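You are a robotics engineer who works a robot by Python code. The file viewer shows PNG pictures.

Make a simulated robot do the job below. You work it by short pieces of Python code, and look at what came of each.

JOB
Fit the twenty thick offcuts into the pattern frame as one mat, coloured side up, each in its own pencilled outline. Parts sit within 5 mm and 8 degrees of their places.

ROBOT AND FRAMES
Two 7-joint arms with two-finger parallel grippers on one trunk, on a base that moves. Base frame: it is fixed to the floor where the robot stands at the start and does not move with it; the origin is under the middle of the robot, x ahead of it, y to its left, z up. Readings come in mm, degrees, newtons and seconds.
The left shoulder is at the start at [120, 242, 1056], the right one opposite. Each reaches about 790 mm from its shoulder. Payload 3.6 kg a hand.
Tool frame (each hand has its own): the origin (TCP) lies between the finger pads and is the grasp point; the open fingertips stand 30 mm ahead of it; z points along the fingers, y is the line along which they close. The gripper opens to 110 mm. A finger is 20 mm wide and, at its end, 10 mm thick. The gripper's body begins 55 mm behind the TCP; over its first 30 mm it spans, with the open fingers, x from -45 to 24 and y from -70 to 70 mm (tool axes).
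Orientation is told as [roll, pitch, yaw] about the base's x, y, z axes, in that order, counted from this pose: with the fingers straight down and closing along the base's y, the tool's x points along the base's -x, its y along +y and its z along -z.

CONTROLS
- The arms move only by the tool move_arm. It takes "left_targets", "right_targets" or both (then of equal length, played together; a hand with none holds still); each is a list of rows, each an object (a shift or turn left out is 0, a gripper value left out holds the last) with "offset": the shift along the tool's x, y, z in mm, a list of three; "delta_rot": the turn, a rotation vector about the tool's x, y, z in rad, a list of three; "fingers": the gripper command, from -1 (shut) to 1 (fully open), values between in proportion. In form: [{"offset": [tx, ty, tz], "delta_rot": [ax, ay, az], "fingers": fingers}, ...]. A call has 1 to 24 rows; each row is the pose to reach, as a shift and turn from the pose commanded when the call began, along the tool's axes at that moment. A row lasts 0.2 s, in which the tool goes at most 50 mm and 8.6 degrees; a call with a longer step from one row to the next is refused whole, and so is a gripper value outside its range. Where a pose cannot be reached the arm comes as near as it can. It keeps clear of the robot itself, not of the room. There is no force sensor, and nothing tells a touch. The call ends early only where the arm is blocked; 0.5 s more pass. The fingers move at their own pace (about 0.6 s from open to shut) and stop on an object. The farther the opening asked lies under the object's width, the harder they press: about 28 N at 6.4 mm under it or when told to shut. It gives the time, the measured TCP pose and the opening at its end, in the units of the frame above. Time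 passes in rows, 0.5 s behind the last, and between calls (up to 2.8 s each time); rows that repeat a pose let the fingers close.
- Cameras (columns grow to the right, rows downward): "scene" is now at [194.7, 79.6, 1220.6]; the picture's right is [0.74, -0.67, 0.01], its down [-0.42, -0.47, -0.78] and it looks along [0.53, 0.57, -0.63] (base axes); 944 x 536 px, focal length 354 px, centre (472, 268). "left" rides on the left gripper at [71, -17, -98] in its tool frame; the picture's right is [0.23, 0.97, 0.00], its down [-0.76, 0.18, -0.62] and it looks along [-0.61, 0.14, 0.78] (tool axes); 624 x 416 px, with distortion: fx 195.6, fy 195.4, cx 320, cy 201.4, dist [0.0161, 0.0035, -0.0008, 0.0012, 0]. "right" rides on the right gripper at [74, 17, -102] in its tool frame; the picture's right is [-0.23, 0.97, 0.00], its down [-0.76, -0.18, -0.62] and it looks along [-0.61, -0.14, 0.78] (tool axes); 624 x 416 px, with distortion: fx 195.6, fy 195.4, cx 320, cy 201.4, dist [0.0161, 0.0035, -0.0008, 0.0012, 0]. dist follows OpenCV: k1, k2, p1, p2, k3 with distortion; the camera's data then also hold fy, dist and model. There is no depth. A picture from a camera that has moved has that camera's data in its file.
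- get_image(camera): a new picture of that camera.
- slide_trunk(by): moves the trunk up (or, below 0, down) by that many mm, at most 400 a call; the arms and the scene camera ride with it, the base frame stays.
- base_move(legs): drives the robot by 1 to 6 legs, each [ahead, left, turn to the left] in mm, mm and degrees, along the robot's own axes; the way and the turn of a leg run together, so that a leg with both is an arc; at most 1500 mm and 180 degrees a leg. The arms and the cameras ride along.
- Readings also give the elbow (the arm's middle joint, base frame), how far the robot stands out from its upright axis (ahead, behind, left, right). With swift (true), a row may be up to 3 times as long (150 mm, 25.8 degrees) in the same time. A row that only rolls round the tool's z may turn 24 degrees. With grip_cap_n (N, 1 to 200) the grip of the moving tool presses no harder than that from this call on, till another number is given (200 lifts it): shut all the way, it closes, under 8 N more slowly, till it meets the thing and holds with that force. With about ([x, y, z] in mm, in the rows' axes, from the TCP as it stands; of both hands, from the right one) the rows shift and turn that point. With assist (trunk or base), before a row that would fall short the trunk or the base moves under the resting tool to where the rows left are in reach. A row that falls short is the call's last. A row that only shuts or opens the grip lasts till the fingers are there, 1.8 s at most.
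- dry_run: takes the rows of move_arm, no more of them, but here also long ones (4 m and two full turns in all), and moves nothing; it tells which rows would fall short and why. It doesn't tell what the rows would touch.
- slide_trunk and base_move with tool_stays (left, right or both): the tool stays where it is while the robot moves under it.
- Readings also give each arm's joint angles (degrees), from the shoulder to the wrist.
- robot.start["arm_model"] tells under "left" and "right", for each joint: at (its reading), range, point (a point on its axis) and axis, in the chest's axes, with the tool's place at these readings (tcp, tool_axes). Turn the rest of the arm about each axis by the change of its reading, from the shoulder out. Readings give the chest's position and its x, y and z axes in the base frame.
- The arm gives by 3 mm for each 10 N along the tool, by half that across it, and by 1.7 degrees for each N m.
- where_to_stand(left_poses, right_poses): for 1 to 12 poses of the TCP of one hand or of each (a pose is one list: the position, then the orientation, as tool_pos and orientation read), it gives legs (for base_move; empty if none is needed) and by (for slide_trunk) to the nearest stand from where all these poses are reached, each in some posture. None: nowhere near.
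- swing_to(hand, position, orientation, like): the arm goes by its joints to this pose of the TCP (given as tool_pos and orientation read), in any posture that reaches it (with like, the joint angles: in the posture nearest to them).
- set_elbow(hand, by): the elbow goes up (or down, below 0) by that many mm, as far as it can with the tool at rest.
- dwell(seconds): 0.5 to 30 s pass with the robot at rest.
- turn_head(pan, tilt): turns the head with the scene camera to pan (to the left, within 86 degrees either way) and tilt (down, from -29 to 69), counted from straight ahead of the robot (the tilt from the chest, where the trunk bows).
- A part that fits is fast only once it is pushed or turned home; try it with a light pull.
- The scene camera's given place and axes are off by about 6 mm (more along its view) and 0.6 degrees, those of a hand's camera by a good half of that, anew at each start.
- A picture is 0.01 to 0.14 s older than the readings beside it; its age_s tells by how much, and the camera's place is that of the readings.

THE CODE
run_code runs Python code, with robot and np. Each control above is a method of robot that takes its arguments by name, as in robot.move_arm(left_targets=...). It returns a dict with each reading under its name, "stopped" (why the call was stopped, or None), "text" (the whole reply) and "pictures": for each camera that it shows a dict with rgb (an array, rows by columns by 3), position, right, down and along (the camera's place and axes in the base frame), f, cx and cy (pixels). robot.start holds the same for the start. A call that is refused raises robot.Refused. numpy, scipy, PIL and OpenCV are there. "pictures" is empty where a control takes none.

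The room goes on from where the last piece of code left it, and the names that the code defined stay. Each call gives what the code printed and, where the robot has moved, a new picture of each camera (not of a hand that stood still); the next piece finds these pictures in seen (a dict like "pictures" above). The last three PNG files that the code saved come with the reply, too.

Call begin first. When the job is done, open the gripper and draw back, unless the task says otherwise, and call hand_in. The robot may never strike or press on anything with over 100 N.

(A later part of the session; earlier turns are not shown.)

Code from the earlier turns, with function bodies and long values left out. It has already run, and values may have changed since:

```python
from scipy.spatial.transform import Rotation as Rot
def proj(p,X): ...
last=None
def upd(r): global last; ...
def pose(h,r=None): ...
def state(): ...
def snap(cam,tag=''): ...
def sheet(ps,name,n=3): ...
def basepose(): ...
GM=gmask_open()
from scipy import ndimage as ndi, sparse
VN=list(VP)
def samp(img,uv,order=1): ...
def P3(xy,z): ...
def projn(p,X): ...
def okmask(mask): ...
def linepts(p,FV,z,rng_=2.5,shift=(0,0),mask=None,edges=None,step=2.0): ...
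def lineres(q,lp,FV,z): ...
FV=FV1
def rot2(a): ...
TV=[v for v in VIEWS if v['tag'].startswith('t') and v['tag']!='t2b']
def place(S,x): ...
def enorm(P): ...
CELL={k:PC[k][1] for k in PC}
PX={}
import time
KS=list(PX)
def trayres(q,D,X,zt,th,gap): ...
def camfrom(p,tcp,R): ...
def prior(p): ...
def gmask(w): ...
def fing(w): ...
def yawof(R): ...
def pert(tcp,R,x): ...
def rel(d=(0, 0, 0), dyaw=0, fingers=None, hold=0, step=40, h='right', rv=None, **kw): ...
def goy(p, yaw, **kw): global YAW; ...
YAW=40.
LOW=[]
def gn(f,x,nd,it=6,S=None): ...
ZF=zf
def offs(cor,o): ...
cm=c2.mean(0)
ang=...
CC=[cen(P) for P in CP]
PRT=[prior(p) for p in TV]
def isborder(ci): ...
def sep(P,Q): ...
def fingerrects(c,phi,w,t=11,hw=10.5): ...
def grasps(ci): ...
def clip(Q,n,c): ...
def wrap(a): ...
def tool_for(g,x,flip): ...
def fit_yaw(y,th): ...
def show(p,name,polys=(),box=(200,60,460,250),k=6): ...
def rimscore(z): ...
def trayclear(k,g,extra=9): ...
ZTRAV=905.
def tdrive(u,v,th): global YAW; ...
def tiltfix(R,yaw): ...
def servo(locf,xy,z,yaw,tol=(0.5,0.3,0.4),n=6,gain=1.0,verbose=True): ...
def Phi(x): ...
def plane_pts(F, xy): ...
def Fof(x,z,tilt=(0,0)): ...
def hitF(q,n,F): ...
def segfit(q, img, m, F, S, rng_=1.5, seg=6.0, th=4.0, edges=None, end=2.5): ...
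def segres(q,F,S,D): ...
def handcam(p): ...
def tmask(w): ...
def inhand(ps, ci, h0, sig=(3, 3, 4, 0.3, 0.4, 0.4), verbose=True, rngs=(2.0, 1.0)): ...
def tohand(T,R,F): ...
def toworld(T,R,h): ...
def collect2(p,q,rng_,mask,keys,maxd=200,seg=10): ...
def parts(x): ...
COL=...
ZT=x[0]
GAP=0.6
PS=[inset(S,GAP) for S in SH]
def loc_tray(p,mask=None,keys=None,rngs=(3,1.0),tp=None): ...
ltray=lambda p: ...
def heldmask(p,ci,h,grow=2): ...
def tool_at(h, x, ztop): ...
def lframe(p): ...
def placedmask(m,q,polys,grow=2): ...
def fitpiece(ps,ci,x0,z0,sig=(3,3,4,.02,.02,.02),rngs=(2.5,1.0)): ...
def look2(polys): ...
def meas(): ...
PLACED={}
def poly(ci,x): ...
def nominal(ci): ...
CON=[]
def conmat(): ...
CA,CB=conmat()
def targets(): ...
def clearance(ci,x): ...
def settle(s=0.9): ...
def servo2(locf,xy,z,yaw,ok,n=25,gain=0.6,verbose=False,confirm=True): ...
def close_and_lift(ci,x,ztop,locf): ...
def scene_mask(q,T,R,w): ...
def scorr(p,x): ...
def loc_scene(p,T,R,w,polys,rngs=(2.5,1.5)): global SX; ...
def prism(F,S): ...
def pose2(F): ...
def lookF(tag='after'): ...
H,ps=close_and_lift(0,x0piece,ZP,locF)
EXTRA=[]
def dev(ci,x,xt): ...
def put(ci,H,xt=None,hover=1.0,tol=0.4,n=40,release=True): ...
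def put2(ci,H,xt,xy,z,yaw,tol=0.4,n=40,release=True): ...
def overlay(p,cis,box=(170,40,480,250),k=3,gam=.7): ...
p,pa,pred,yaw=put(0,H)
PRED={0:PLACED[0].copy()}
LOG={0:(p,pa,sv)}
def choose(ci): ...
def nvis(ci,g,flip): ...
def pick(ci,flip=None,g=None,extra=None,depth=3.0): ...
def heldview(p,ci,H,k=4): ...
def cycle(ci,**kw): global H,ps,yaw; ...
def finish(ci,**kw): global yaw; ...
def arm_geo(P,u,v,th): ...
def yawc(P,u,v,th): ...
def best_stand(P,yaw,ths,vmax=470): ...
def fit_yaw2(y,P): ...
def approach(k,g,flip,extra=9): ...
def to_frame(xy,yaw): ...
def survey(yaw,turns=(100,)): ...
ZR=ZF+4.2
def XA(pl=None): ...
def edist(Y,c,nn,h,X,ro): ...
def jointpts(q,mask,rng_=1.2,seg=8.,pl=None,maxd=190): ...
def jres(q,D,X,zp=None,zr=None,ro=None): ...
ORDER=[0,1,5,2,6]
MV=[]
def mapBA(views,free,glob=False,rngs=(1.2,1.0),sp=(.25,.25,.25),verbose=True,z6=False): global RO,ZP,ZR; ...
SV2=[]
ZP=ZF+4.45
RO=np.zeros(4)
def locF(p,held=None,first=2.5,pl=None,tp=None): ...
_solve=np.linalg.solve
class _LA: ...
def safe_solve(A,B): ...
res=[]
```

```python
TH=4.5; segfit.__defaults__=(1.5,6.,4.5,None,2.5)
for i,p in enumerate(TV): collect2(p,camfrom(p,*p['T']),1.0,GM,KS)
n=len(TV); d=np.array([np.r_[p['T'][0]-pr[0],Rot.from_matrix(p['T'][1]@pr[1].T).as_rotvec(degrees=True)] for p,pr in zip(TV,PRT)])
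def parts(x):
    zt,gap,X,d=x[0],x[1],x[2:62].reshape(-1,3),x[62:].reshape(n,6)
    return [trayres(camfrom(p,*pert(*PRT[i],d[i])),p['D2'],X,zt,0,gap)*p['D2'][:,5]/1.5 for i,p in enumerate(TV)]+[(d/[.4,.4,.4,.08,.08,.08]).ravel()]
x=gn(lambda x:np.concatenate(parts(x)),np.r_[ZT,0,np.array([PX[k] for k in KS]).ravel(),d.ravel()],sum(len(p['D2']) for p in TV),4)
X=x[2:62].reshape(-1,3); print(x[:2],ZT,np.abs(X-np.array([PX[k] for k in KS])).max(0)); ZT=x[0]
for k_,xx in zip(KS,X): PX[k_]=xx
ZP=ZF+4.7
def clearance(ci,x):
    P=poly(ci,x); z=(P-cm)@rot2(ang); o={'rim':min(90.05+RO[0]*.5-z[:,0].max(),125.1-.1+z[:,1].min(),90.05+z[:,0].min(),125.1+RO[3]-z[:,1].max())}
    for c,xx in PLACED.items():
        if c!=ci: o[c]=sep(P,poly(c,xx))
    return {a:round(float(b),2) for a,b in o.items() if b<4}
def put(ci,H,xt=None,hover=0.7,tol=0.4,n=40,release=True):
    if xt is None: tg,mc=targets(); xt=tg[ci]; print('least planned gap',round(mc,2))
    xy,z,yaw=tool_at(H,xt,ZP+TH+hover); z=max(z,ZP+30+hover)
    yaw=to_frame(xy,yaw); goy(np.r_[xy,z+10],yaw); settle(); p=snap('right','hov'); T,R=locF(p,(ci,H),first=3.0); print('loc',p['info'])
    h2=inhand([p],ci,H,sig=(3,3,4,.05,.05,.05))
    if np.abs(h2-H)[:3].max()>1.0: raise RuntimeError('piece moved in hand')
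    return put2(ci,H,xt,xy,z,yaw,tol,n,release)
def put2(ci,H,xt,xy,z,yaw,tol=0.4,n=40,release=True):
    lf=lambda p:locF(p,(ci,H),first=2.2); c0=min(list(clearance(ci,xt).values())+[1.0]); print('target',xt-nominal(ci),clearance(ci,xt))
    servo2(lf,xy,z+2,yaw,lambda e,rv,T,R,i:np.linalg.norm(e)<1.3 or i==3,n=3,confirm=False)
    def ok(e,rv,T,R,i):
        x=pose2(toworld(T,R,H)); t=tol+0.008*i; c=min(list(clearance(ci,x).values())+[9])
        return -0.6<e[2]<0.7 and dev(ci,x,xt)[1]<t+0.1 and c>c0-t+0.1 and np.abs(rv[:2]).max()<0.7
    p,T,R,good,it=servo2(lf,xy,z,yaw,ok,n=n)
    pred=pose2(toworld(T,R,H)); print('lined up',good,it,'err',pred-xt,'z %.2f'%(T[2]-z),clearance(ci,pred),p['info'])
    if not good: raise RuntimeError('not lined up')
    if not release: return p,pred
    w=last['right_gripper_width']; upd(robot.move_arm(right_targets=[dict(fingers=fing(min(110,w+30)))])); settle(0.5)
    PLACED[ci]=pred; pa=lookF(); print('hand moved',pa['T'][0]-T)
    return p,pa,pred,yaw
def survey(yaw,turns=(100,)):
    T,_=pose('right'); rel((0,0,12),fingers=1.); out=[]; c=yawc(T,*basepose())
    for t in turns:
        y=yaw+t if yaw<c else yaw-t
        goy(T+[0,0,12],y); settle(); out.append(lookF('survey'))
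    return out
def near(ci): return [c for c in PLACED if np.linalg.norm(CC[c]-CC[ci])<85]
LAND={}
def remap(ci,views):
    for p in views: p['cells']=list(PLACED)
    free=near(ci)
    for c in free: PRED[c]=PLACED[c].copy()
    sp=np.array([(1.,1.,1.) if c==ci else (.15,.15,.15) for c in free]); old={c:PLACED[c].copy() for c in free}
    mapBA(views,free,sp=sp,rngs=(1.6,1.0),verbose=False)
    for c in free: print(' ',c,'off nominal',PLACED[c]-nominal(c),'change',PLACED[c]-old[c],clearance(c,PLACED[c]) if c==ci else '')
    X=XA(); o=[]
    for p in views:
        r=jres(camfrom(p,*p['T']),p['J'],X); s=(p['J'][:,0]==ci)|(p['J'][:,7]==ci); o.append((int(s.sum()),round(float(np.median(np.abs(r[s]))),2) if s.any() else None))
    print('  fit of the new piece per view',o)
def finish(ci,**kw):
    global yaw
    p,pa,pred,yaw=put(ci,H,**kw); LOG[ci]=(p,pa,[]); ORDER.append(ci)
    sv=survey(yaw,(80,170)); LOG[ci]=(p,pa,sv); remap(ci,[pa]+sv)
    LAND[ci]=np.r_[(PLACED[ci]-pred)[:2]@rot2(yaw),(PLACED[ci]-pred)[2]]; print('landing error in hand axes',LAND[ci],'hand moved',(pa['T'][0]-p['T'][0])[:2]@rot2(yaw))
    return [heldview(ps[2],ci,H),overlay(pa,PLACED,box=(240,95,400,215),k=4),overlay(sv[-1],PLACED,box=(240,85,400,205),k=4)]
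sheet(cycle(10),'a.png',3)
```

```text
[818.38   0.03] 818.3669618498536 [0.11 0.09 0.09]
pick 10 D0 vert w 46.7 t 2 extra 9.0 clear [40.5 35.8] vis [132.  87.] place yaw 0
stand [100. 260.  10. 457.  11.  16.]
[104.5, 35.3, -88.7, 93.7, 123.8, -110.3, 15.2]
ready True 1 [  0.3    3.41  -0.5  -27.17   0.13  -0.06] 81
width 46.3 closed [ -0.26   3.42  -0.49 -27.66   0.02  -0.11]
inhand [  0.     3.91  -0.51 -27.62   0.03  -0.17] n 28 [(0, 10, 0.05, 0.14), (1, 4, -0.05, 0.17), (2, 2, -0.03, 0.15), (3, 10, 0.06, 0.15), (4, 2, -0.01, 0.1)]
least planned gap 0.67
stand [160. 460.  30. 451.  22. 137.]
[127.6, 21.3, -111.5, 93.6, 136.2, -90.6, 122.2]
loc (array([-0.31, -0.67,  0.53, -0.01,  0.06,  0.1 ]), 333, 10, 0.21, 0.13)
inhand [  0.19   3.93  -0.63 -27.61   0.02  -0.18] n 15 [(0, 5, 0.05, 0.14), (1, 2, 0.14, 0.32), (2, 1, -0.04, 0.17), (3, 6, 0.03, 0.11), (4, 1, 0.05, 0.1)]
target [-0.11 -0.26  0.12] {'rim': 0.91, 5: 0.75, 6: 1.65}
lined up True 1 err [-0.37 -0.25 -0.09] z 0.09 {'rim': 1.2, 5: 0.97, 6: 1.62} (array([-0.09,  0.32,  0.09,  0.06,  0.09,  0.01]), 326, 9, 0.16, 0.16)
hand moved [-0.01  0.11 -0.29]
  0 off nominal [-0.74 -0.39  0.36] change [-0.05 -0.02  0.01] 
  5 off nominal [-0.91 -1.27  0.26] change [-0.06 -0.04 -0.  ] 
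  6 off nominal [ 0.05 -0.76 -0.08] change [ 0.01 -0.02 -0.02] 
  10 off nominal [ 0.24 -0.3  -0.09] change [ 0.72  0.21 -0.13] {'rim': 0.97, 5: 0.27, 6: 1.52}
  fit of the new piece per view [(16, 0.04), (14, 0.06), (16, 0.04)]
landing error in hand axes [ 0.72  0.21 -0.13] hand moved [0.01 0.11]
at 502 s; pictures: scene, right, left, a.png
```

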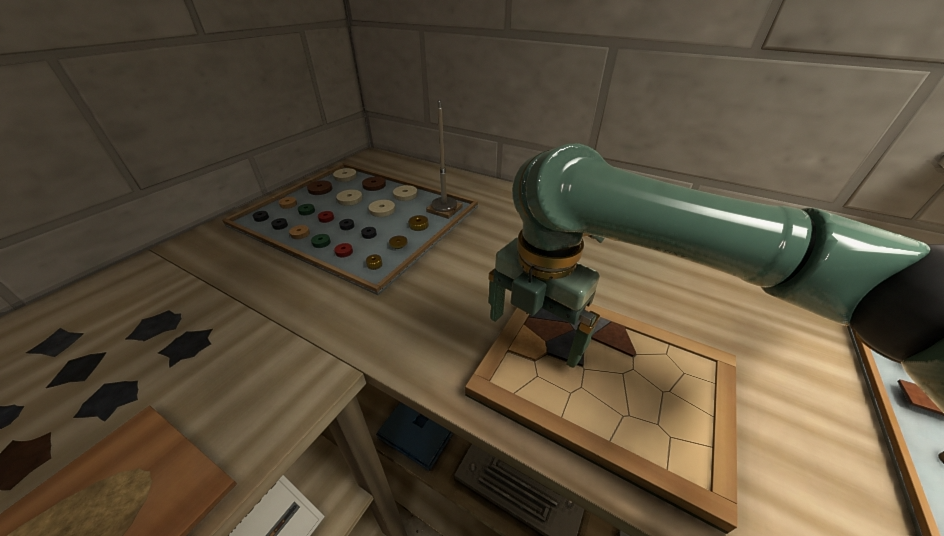

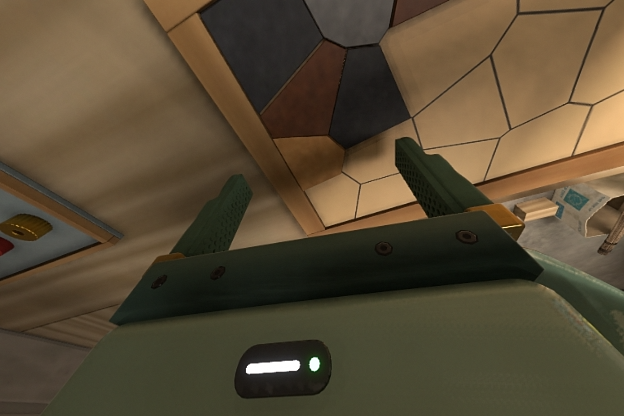

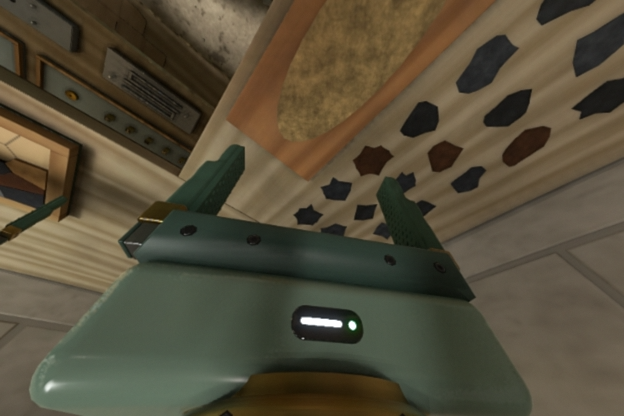

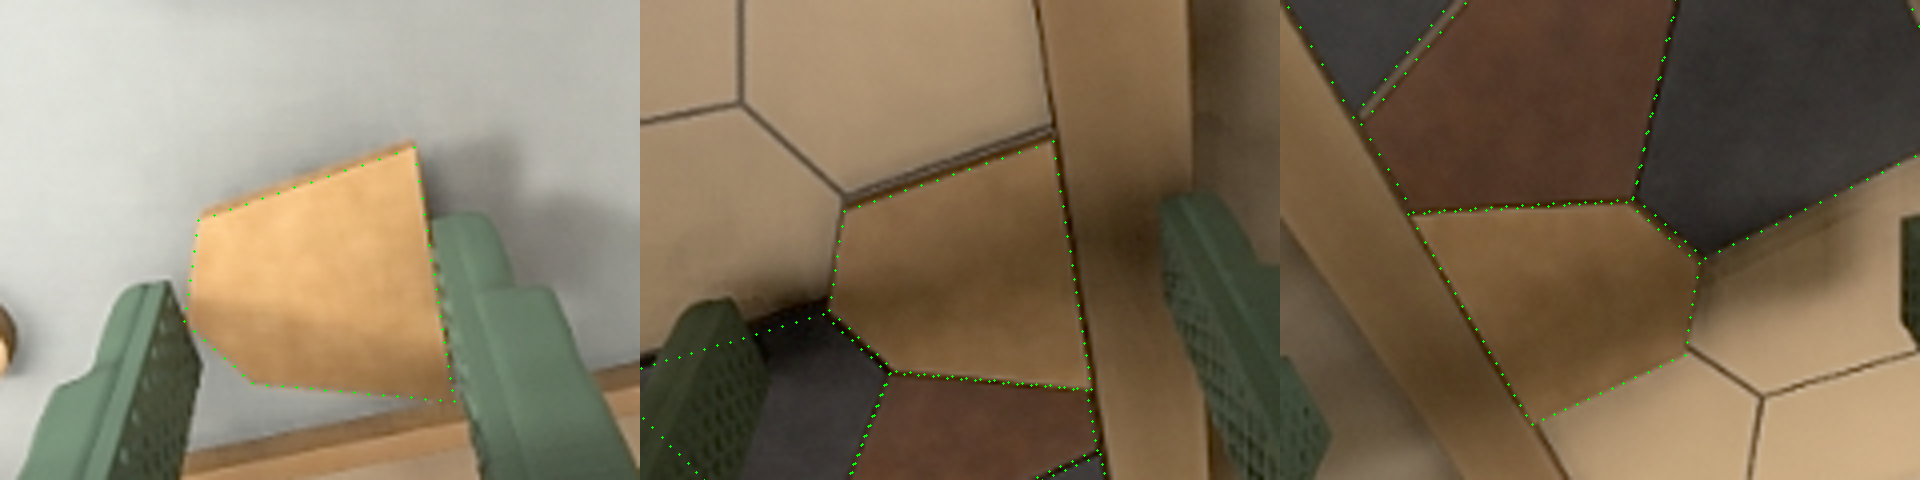

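```python
GRIP=4
def close_and_lift(ci,x,ztop,locf):
    upd(robot.move_arm(right_targets=[dict(fingers=-1)],grip_cap_n=GRIP)); settle(1.2)
    pc=snap('right','closed'); T,R=locf(pc); hc=tohand(T,R,Fof(x,ztop)); w0=last['right_gripper_width']
    rel((0,0,10)); pl=snap('right','lift10'); rel((0,0,25)); pl2=snap('right','lift35')
    print('width',w0,last['right_gripper_width'],'closed',hc)
    H=inhand([pl,pl2],ci,hc,sig=(3,3,4,.15,.15,.15))
    if np.abs(H-hc)[:2].max()>2: raise RuntimeError('piece not where expected in the hand')
    return H,(pc,pl,pl2)
ims=cycle(3); sheet(ims,'a.png',3); ims+=cycle(7); sheet(ims,'a.png',3)
```

```text
pick 3 A1 vert w 51.3 t 2 extra 9.0 clear [ 9.9 20.9] vis [101.  52.] place yaw 31
stand [220. 180.  30. 490. -18.  75.]
[93.3, 55.3, -71.0, 80.3, 121.7, -119.3, -69.3]
ready True 2 [  0.69   5.19 -31.28 -27.04  -0.02  -0.07] 64
width 51.3 51.3 closed [  0.94   5.61 -31.33 -27.28  -0.12  -0.07]
inhand [  0.86   6.01 -31.15 -27.26  -0.12  -0.11] n 32 [(0, 12, 0.05, 0.11), (1, 2, -0.04, 0.1), (2, 18, 0.02, 0.16)]
least planned gap 0.67
stand [220. 260.  40. 466.  13. 103.]
[121.0, 31.3, -104.2, 90.3, 133.6, -100.8, 97.4]
loc (array([ 0.45,  0.14,  0.07, -0.04, -0.01, -0.  ]), 164, 52, 0.36, 0.13)
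inhand [  0.65   5.57 -31.06 -27.26  -0.12  -0.11] n 16 [(0, 6, -0.02, 0.14), (1, 1, 0.18, 0.3), (2, 9, -0.02, 0.13)]
target [-0.46  0.67 -0.03] {'rim': 1.14, 2: 1.17}
lined up True 5 err [ 0.11 -0.08  0.24] z 0.35 {'rim': 0.94, 2: 1.17} (array([ 0.74,  0.33, -0.96, -0.03, -0.02, -0.06]), 138, 49, 0.31, 0.12)
hand moved [-0.    0.14 -0.11]
  1 off nominal [-0.04  0.14  0.09] change [ 0.02  0.08 -0.01] 
  2 off nominal [-0.79  0.52 -0.1 ] change [-0.1   0.01 -0.01] 
  3 off nominal [ 0.04  0.93 -0.27] change [ 0.38  0.34 -0.48] {'rim': 0.51, 2: 1.24}
  fit of the new piece per view [(16, 0.06), (14, 0.06), (16, 0.04)]
landing error in hand axes [ 0.5   0.09 -0.48] hand moved [0.07 0.14]
pick 7 E1 vert w 63.9 t -11 extra 9.0 clear [22.2  4.8] vis [148.  65.] place yaw 15
stand [100. 140.   0. 449.  32.  24.]
[101.9, 15.2, -85.8, 94.1, 123.8, -114.1, -24.3]
ready True 3 [ -6.49   4.26 -14.63 -27.17   0.01   0.26] 39
width 63.6 63.6 closed [ -6.49   4.26 -14.63 -27.17   0.01   0.26]
inhand [ -6.6    4.6  -14.68 -27.03  -0.     0.14] n 40 [(1, 14, 0.13, 0.21), (2, 4, -0.0, 0.14), (4, 18, 0.03, 0.11), (6, 4, 0.08, 0.14)]
least planned gap 0.63
stand [160. 380.  30. 465.  17. 114.]
[128.6, 23.1, -115.0, 88.7, 138.2, -90.2, 99.4]
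loc (array([ 0.6 ,  0.09, -0.17, -0.04,  0.01, -0.1 ]), 245, 59, 0.39, 0.11)
inhand [ -6.41   4.61 -14.55 -27.03  -0.     0.13] n 20 [(1, 7, -0.01, 0.11), (2, 2, 0.11, 0.25), (4, 9, 0.17, 0.28), (6, 2, 0.02, 0.13)]
target [-0.29 -0.32 -0.05] {1: 1.62, 2: 0.63, 6: 0.68}
lined up True 3 err [-0.25  0.1  -0.11] z -0.53 {1: 1.74, 2: 0.89, 6: 0.5} (array([-0.23,  0.26, -0.05,  0.01,  0.04, -0.02]), 245, 56, 0.23, 0.13)
hand moved [-0.44 -0.17  0.45]
  1 off nominal [-0.08  0.08  0.06] change [-0.04 -0.06 -0.03] 
  2 off nominal [-0.85  0.43 -0.12] change [-0.06 -0.09 -0.01] 
  6 off nominal [ 0.05 -0.76 -0.11] change [-0.    0.01 -0.03] 
  3 off nominal [ 0.11  0.95 -0.27] change [ 0.07  0.02 -0.  ] 
  7 off nominal [-0.91 -0.28  0.04] change [-0.37 -0.06  0.2 ] {1: 2.09, 2: 1.15, 6: 0.43}
  fit of the new piece per view [(17, 0.04), (15, 0.08), (18, 0.06)]
landing error in hand axes [-0.38  0.04  0.2 ] hand moved [-0.48 -0.05]
at 597 s; pictures: scene, right, left, a.png
```

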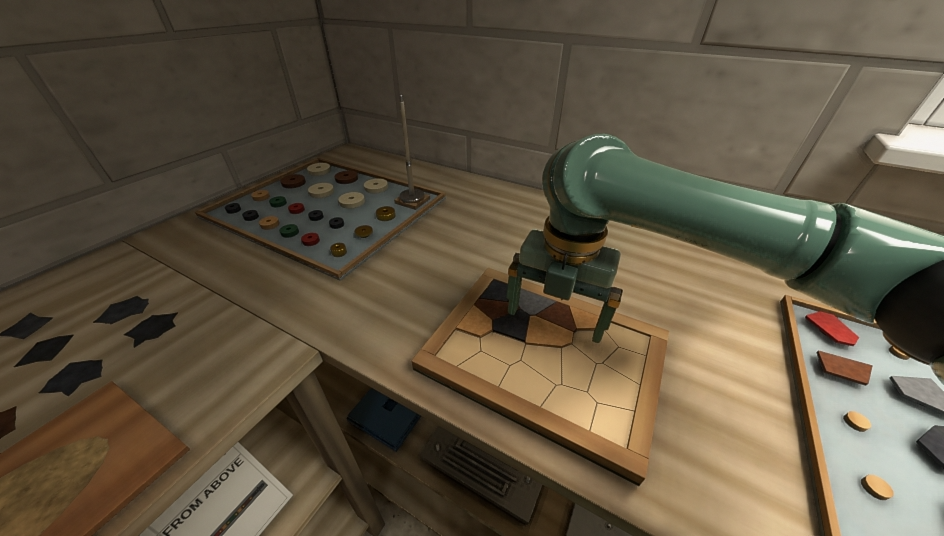

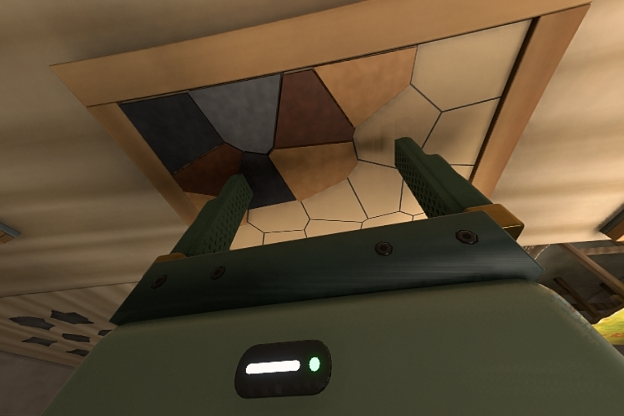

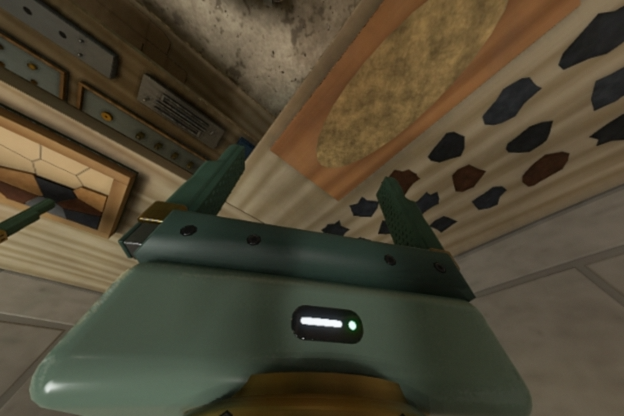

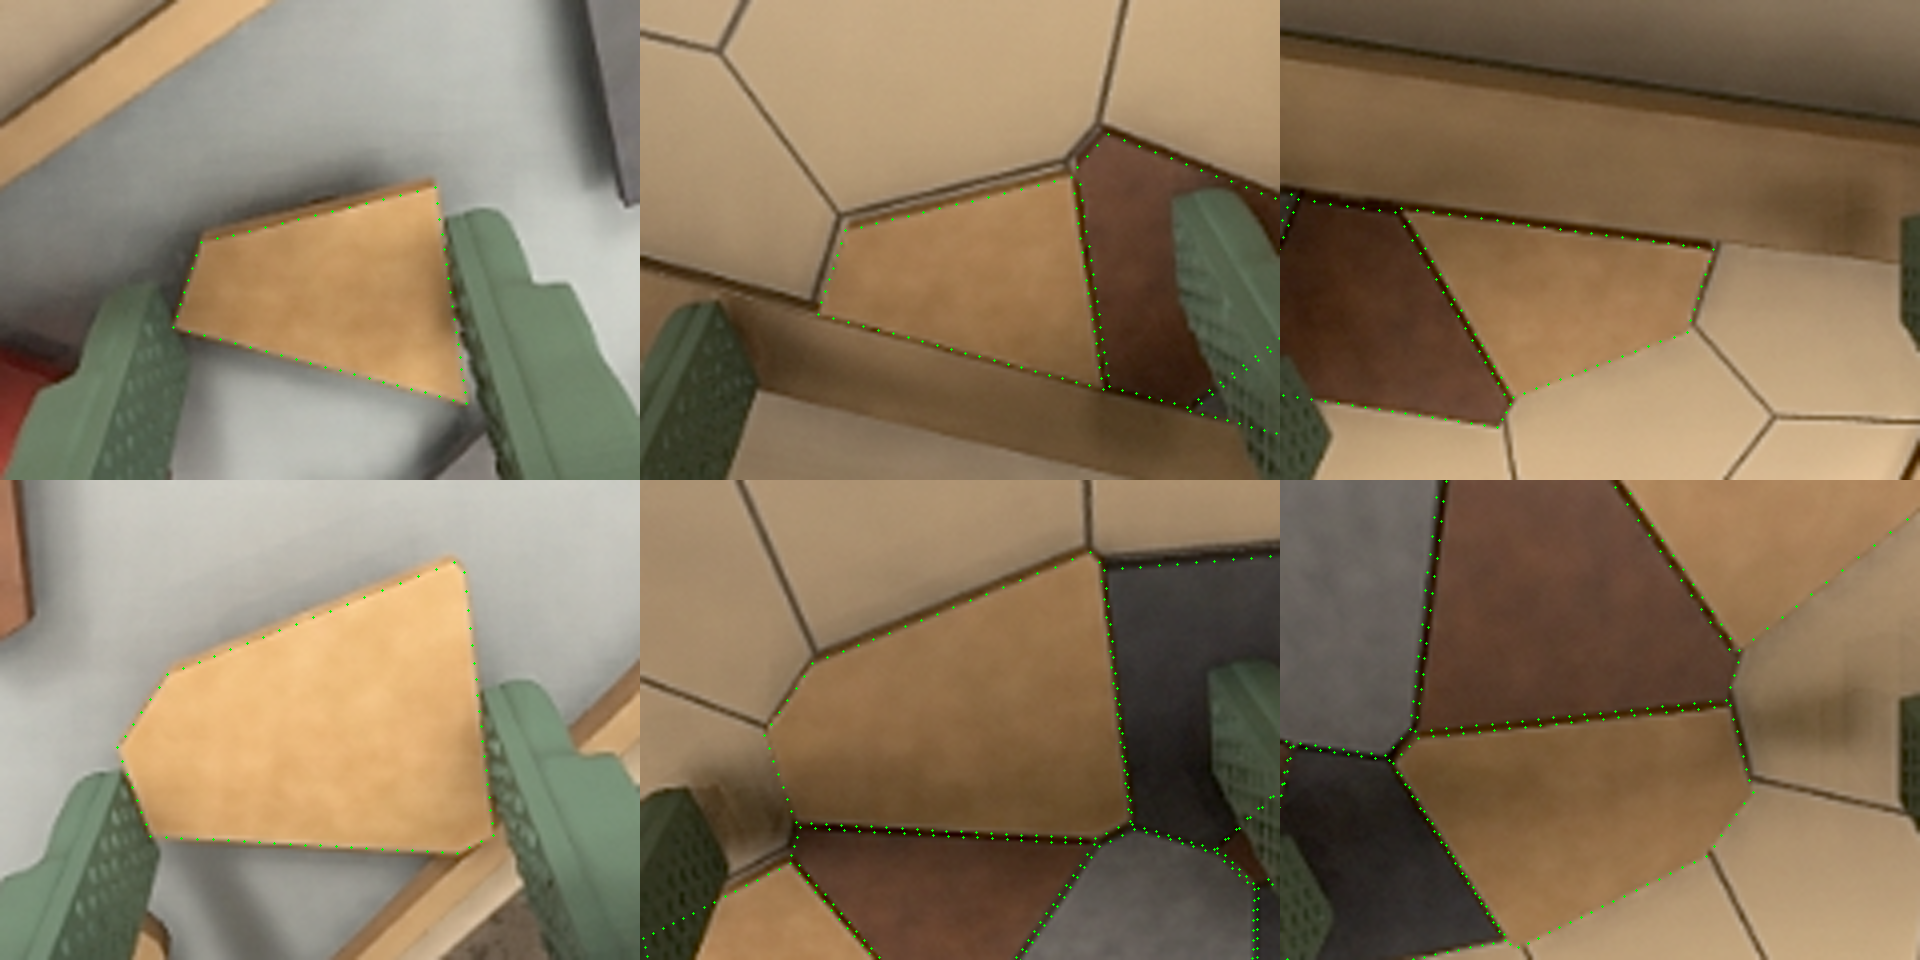

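```python
def plan_report():
    tg,mc=targets(); X=np.zeros(60)
    for c in range(20): X[3*c:3*c+3]=(PLACED[c] if c in PLACED else tg[c])-nominal(c)
    cl=CA@X+CB
    print('planned least gaps',{c:round(float(min(cl[r] for r,(i,j,_,_) in enumerate(CON) if c in (i,j))),2) for c in tg})
def edge_of(ci,a,b):
    A,B=FV[VN.index(a)],FV[VN.index(b)]; e=(B-A)/np.linalg.norm(B-A); nn=np.array([e[1],-e[0]]); nn*=np.sign(nn@(A-CC[ci]))
    x=PLACED[ci]; return place(((A+B)/2-nn*GAP-CC[ci])[None],x)[0], rot2(x[2])@nn
def push(ci,a,b,dist,along=0,cells=None,toward_cam=True):
    M_,nn=edge_of(ci,a,b); M_=M_+along*np.array([-nn[1],nn[0]]); yaw=np.degrees(np.arctan2(nn[1],nn[0]))+(0 if toward_cam else 180)
    xy=M_+nn*13; blk=place(np.array([[-11,-11],[11,-11],[11,11],[-11,11.]]),np.r_[xy,yaw])
    cl={c:round(float(sep(blk,poly(c,x))),1) for c,x in PLACED.items() if sep(blk,poly(c,x))<8}; zz=np.abs((blk-cm)@rot2(ang)); rim=min(90-zz[:,0].max(),125-zz[:,1].max()); print('room for the tips',cl,round(rim,1))
    if min(list(cl.values())+[rim])<1.2: raise RuntimeError('no room')
    yaw=to_frame(xy,yaw); goy(np.r_[xy,ZP+30+6],yaw,fingers=-1,hold=4,grip_cap_n=10)
    servo2(locF,xy,ZP+30+3,yaw,lambda e,rv,T,R,i:np.hypot(*e[:2])<0.8 and abs(e[2])<1,n=6,confirm=False)
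    p,T,R,ok,n=servo2(locF,xy,ZF+30+1.8,yaw,lambda e,rv,T,R,i:np.hypot(*e[:2])<1.0 and abs(e[2])<0.6,n=8,confirm=False)
    if not ok: raise RuntimeError('tips not down')
    free=cells or near(ci); x0=PLACED[ci].copy(); moved=0
    for i in range(14):
        gap=(T[:2]-M_)@nn-10; step=float(np.clip(gap-1.0,0,2)) if i==0 else 0.6
        rel(np.r_[-nn*max(step,.6),np.clip(ZF+30+1.8-T[2],-.4,.4)*.5]); settle(); p=lookF('push'); p['cells']=list(PLACED)
        for c in free: PRED[c]=PLACED[c].copy()
        mapBA([p],free,sp=np.array([(.6,.6,.5) if c==ci else (.3,.3,.25) for c in free]),rngs=(1.5,1.0),verbose=False); T,R=p['T']
        moved=-(PLACED[ci]-x0)[:2]@nn; pen=10-(T[:2]-M_)@nn; print('  tips in %.2f piece moved %.2f'%(pen,moved),PLACED[ci]-nominal(ci),'z %.1f'%(T[2]-30-ZF))
        if moved>dist-0.3 or pen>dist+1.2: break
    rel(np.r_[nn*3,0]); rel((0,0,14)); T,_=pose('right'); rel((0,0,0),fingers=1.,hold=3); settle(); vs=[lookF('push')]
    c_=yawc(T,*basepose())
    for t in (80,160):
        goy(T,yaw+t if yaw<c_ else yaw-t); settle(); vs.append(lookF('push'))
    for p in vs: p['cells']=list(PLACED)
    for c in PLACED: PRED[c]=PLACED[c].copy()
    fr=[c for c in PLACED if np.linalg.norm(CC[c]-CC[ci])<125]
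    mapBA(vs,fr,sp=(.5,.5,.4),rngs=(1.5,1.0)); return vs
plan_report()
vs=push(7,'m','l',2.0); plan_report()
sheet([overlay(p,PLACED,box=(170,0,490,200),k=2) for p in vs],'a.png',3)
```

```text
planned least gaps {4: 0.81, 8: 0.89, 9: 0.95, 11: 0.75, 12: 0.63, 13: 0.76, 14: 0.76, 15: 0.81, 16: 0.8, 17: 0.77, 18: 0.65, 19: 0.83}
room for the tips {7: 2.0} 62.7
stand [100. 420.  30. 446.  11.  75.]
[103.6, 33.6, -79.0, 95.6, 131.5, -123.7, -68.7]
  tips in -1.31 piece moved -0.32 [-1.2  -0.42 -0.1 ] z 1.6
  tips in -1.32 piece moved -0.32 [-1.2  -0.43 -0.12] z 1.6
  tips in -0.42 piece moved -0.33 [-1.2  -0.44 -0.12] z 1.5
  tips in 0.50 piece moved 0.65 [-0.28 -0.08 -0.23] z 1.3
  tips in 0.94 piece moved 1.02 [ 0.04  0.09 -0.32] z 1.7
  tips in 0.94 piece moved 1.04 [ 0.07  0.09 -0.34] z 1.7
  tips in 1.86 piece moved 2.06 [ 0.99  0.51 -0.3 ] z 1.6
0 off nominal [-0.43 -0.3   0.34] off predicted [ 0.31  0.1  -0.02] {'rim': 0.86, 1: 0.64, 5: 1.22}
1 off nominal [-0.09  0.26  0.08] off predicted [0.01 0.34 0.02] {'rim': 0.76, 0: 0.64, 5: -0.18, 2: 1.49, 6: 0.66, 7: -0.21}
5 off nominal [-0.04 -1.64  0.26] off predicted [ 0.87 -0.37 -0.01] {'rim': 2.32, 0: 1.22, 1: -0.18, 6: 0.57, 10: 1.48}
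2 off nominal [-0.83  0.21 -0.08] off predicted [-0.06 -0.08  0.01] {'rim': 1.52, 1: 1.49, 3: 0.98, 7: -0.87}
6 off nominal [ 0.01 -1.08 -0.15] off predicted [-0.08 -0.19 -0.01] {1: 0.66, 5: 0.57, 10: 2.05, 7: -0.29}
10 off nominal [-0.02 -0.14 -0.17] off predicted [-0.25  0.17 -0.07] {'rim': 0.77, 5: 1.48, 6: 2.05}
3 off nominal [-0.02  0.89 -0.31] off predicted [-0.27 -0.05 -0.01] {'rim': 0.55, 2: 0.98}
7 off nominal [ 1.19  0.73 -0.26] off predicted [0.2  0.22 0.04] {1: -0.21, 2: -0.87, 6: -0.29}
ZP,ZR 4.7000000000000455 3.893417183103338 [0.21 0.14 0.25 0.1 ] [(0, 106, np.float64(0.01), np.float64(0.09)), (1, 15, np.float64(-0.04), np.float64(0.12)), (2, 65, np.float64(-0.05), np.float64(0.24))]
planned least gaps {4: 0.82, 8: 0.86, 9: 0.97, 11: 0.92, 12: 0.93, 13: 0.93, 14: 0.96, 15: 0.86, 16: 0.93, 17: 0.93, 18: 0.87, 19: 0.95}
at 631 s; pictures: scene, right, left, a.png
```

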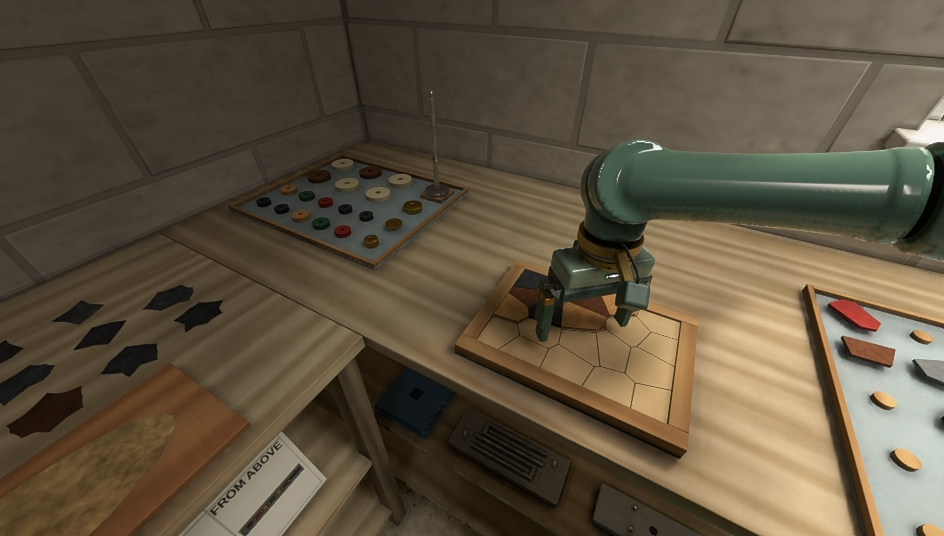

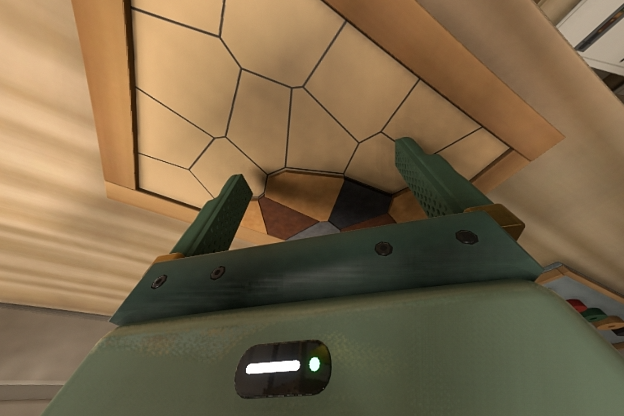

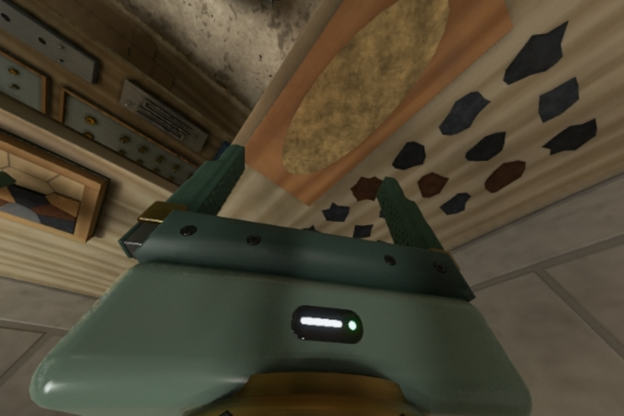

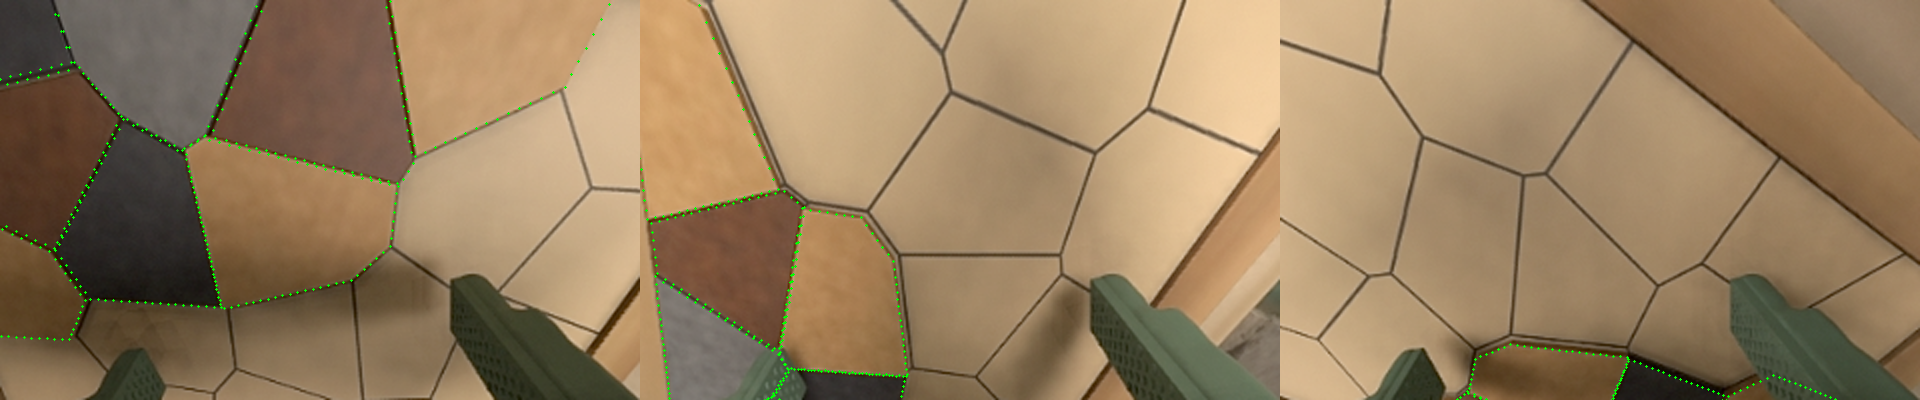

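```python
NOM=np.array([nominal(c) for c in range(20)])
def mapBA(views,free,glob=False,rngs=(1.2,1.0),sp=(.25,.25,.25),verbose=True):
    global ZP,ZR,RO
    n=len(views); nf=len(free); PRs=[prior(p) for p in views]
    d=np.array([np.r_[p['T'][0]-pr[0],Rot.from_matrix(p['T'][1]@pr[1].T).as_rotvec(degrees=True)] for p,pr in zip(views,PRs)])
    X0=np.array([PRED[c] for c in free]).reshape(-1,3); g0=np.r_[ZP,ZR,RO]
    use=[r for r,(i,j,_,_) in enumerate(CON) if i in PLACED and (j<0 or j in PLACED) and (i in free or j in free)]
    for rg in rngs:
        for i,p in enumerate(views): p['J']=jointpts(camfrom(p,*pert(*PRs[i],d[i])),gmask(p['w']),rg,pl={c:PLACED[c] for c in p['cells']})
        def un(x):
            X=XA(); X[free]=x[6:6+3*nf].reshape(-1,3); return x[:6],X,x[6+3*nf:].reshape(n,6)
        def parts(x):
            g,X,d=un(x); r=[]
            for i,p in enumerate(views):
                q=camfrom(p,*pert(*PRs[i],d[i])); r.append(np.r_[jres(q,p['J'],X,g[0],g[1],g[2:])/p['J'][:,15]/1.5,lineres(q,p['lp'],FV,ZF)/0.3 if len(p['lp']) else []])
            pen=np.minimum(0,(CA@(X[:20]-NOM).ravel()+CB)[use]+0.1)/0.08
            return r+[(d/[1,1,.6,.1,.1,.15]).ravel(),((X[free]-X0)/sp).ravel(),(g-g0)/(1 if glob else .001),pen]
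        x=np.r_[ZP,ZR,RO,XA()[free].ravel(),d.ravel()]; r=parts(x); nd=sum(map(len,r[:n]))
        S=sparse.lil_matrix((sum(map(len,r)),len(x))); o=0
        for i in range(n): S[o:o+len(r[i]),:6+3*nf]=1; S[o:o+len(r[i]),6+3*nf+6*i:12+3*nf+6*i]=1; o+=len(r[i])
        S[o+np.arange(6*n),6+3*nf+np.arange(6*n)]=1; S[o+6*n:,:6+3*nf]=1
        x=gn(lambda x:np.concatenate(parts(x)),x,nd,6,S.tocsr()); g,X,d=un(x)
        if glob: ZP,ZR,RO=g[0],g[1],g[2:].copy()
        for c in free: PLACED[c]=X[c].copy()
    for i,p in enumerate(views): p['T']=pert(*PRs[i],d[i])
    if verbose:
        for c in free: print(c,'off nominal',PLACED[c]-nominal(c),'change',PLACED[c]-PRED[c],clearance(c,PLACED[c]))
        D=np.concatenate([p['J'] for p in views]); r=np.concatenate([jres(camfrom(p,*p['T']),p['J'],XA()) for p in views])
        print('ZP,ZR %.2f %.2f'%(ZP-ZF,ZR-ZF),RO,[(k_,int((D[:,16]==k_).sum()),float(np.median(r[D[:,16]==k_]).round(2)),float((1.48*np.median(np.abs(r[D[:,16]==k_]))).round(2))) for k_ in (0,1,2) if (D[:,16]==k_).any()])
def tour(stand,poses,tip=16):
    p_,_=pose('right')
    if p_[2]<ZTRAV-5: rel((0,0,ZTRAV-p_[2]),fingers=1.)
    if stand is not None: tdrive(*stand)
    vs=[]
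    for P,y in poses:
        goy(list(P)+[ZP+30+tip],fit_yaw2(y,P),fingers=1.); settle(); p=lookF('tour'); p['cells']=list(PLACED); vs.append(p)
    return vs
vs2=tour((180,380,40),[((740,640),20),((745,560),20),((720,600),90),((730,540),100),((700,640),140),((680,540),170),((680,610),200)])
for c in PLACED: PRED[c]=PLACED[c].copy()
mapBA(vs+vs2,list(PLACED),sp=(1,1,.7),rngs=(1.5,1.2,1.0)); plan_report()
sheet([overlay(p,PLACED,box=(170,0,490,200),k=3) for p in (vs2[0],vs2[1],vs2[5],vs2[6])],'a.png',2)
```

```text
0 off nominal [-1.26 -0.75  0.34] change [-0.83 -0.45 -0.  ] {'rim': 1.31, 1: 0.53, 5: 0.31}
1 off nominal [-0.01  0.14  0.02] change [ 0.08 -0.13 -0.06] {'rim': 0.71, 0: 0.53, 5: -0.11, 2: 0.84, 6: 0.74, 7: 0.03}
5 off nominal [-0.04 -1.7   0.41] change [ 0.   -0.05  0.16] {'rim': 2.36, 0: 0.31, 1: -0.11, 6: 0.34, 10: 1.27}
2 off nominal [ 0.08  0.31 -0.35] change [ 0.91  0.1  -0.27] {'rim': 0.56, 1: 0.84, 3: 0.67, 7: 0.25}
6 off nominal [ 0.07 -0.99 -0.22] change [ 0.06  0.09 -0.07] {1: 0.74, 5: 0.34, 10: 1.89, 7: -0.12}
10 off nominal [ 0.09 -0.2  -0.24] change [ 0.11 -0.07 -0.07] {'rim': 0.81, 5: 1.27, 6: 1.89}
3 off nominal [ 0.05  0.97 -0.36] change [ 0.07  0.08 -0.05] {'rim': 0.45, 2: 0.67}
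7 off nominal [ 0.99  0.62 -0.23] change [-0.2  -0.11  0.03] {1: 0.03, 2: 0.25, 6: -0.12}
ZP,ZR 4.70 3.89 [0.21 0.14 0.25 0.1 ] [(0, 513, 0.02, 0.1), (1, 51, 0.0, 0.11), (2, 152, -0.04, 0.18)]
planned least gaps {4: 0.82, 8: 0.92, 9: 0.95, 11: 0.95, 12: 0.93, 13: 0.93, 14: 0.95, 15: 0.87, 16: 0.94, 17: 0.94, 18: 0.88, 19: 0.95}
at 650 s; pictures: scene, right, left, a.png
```

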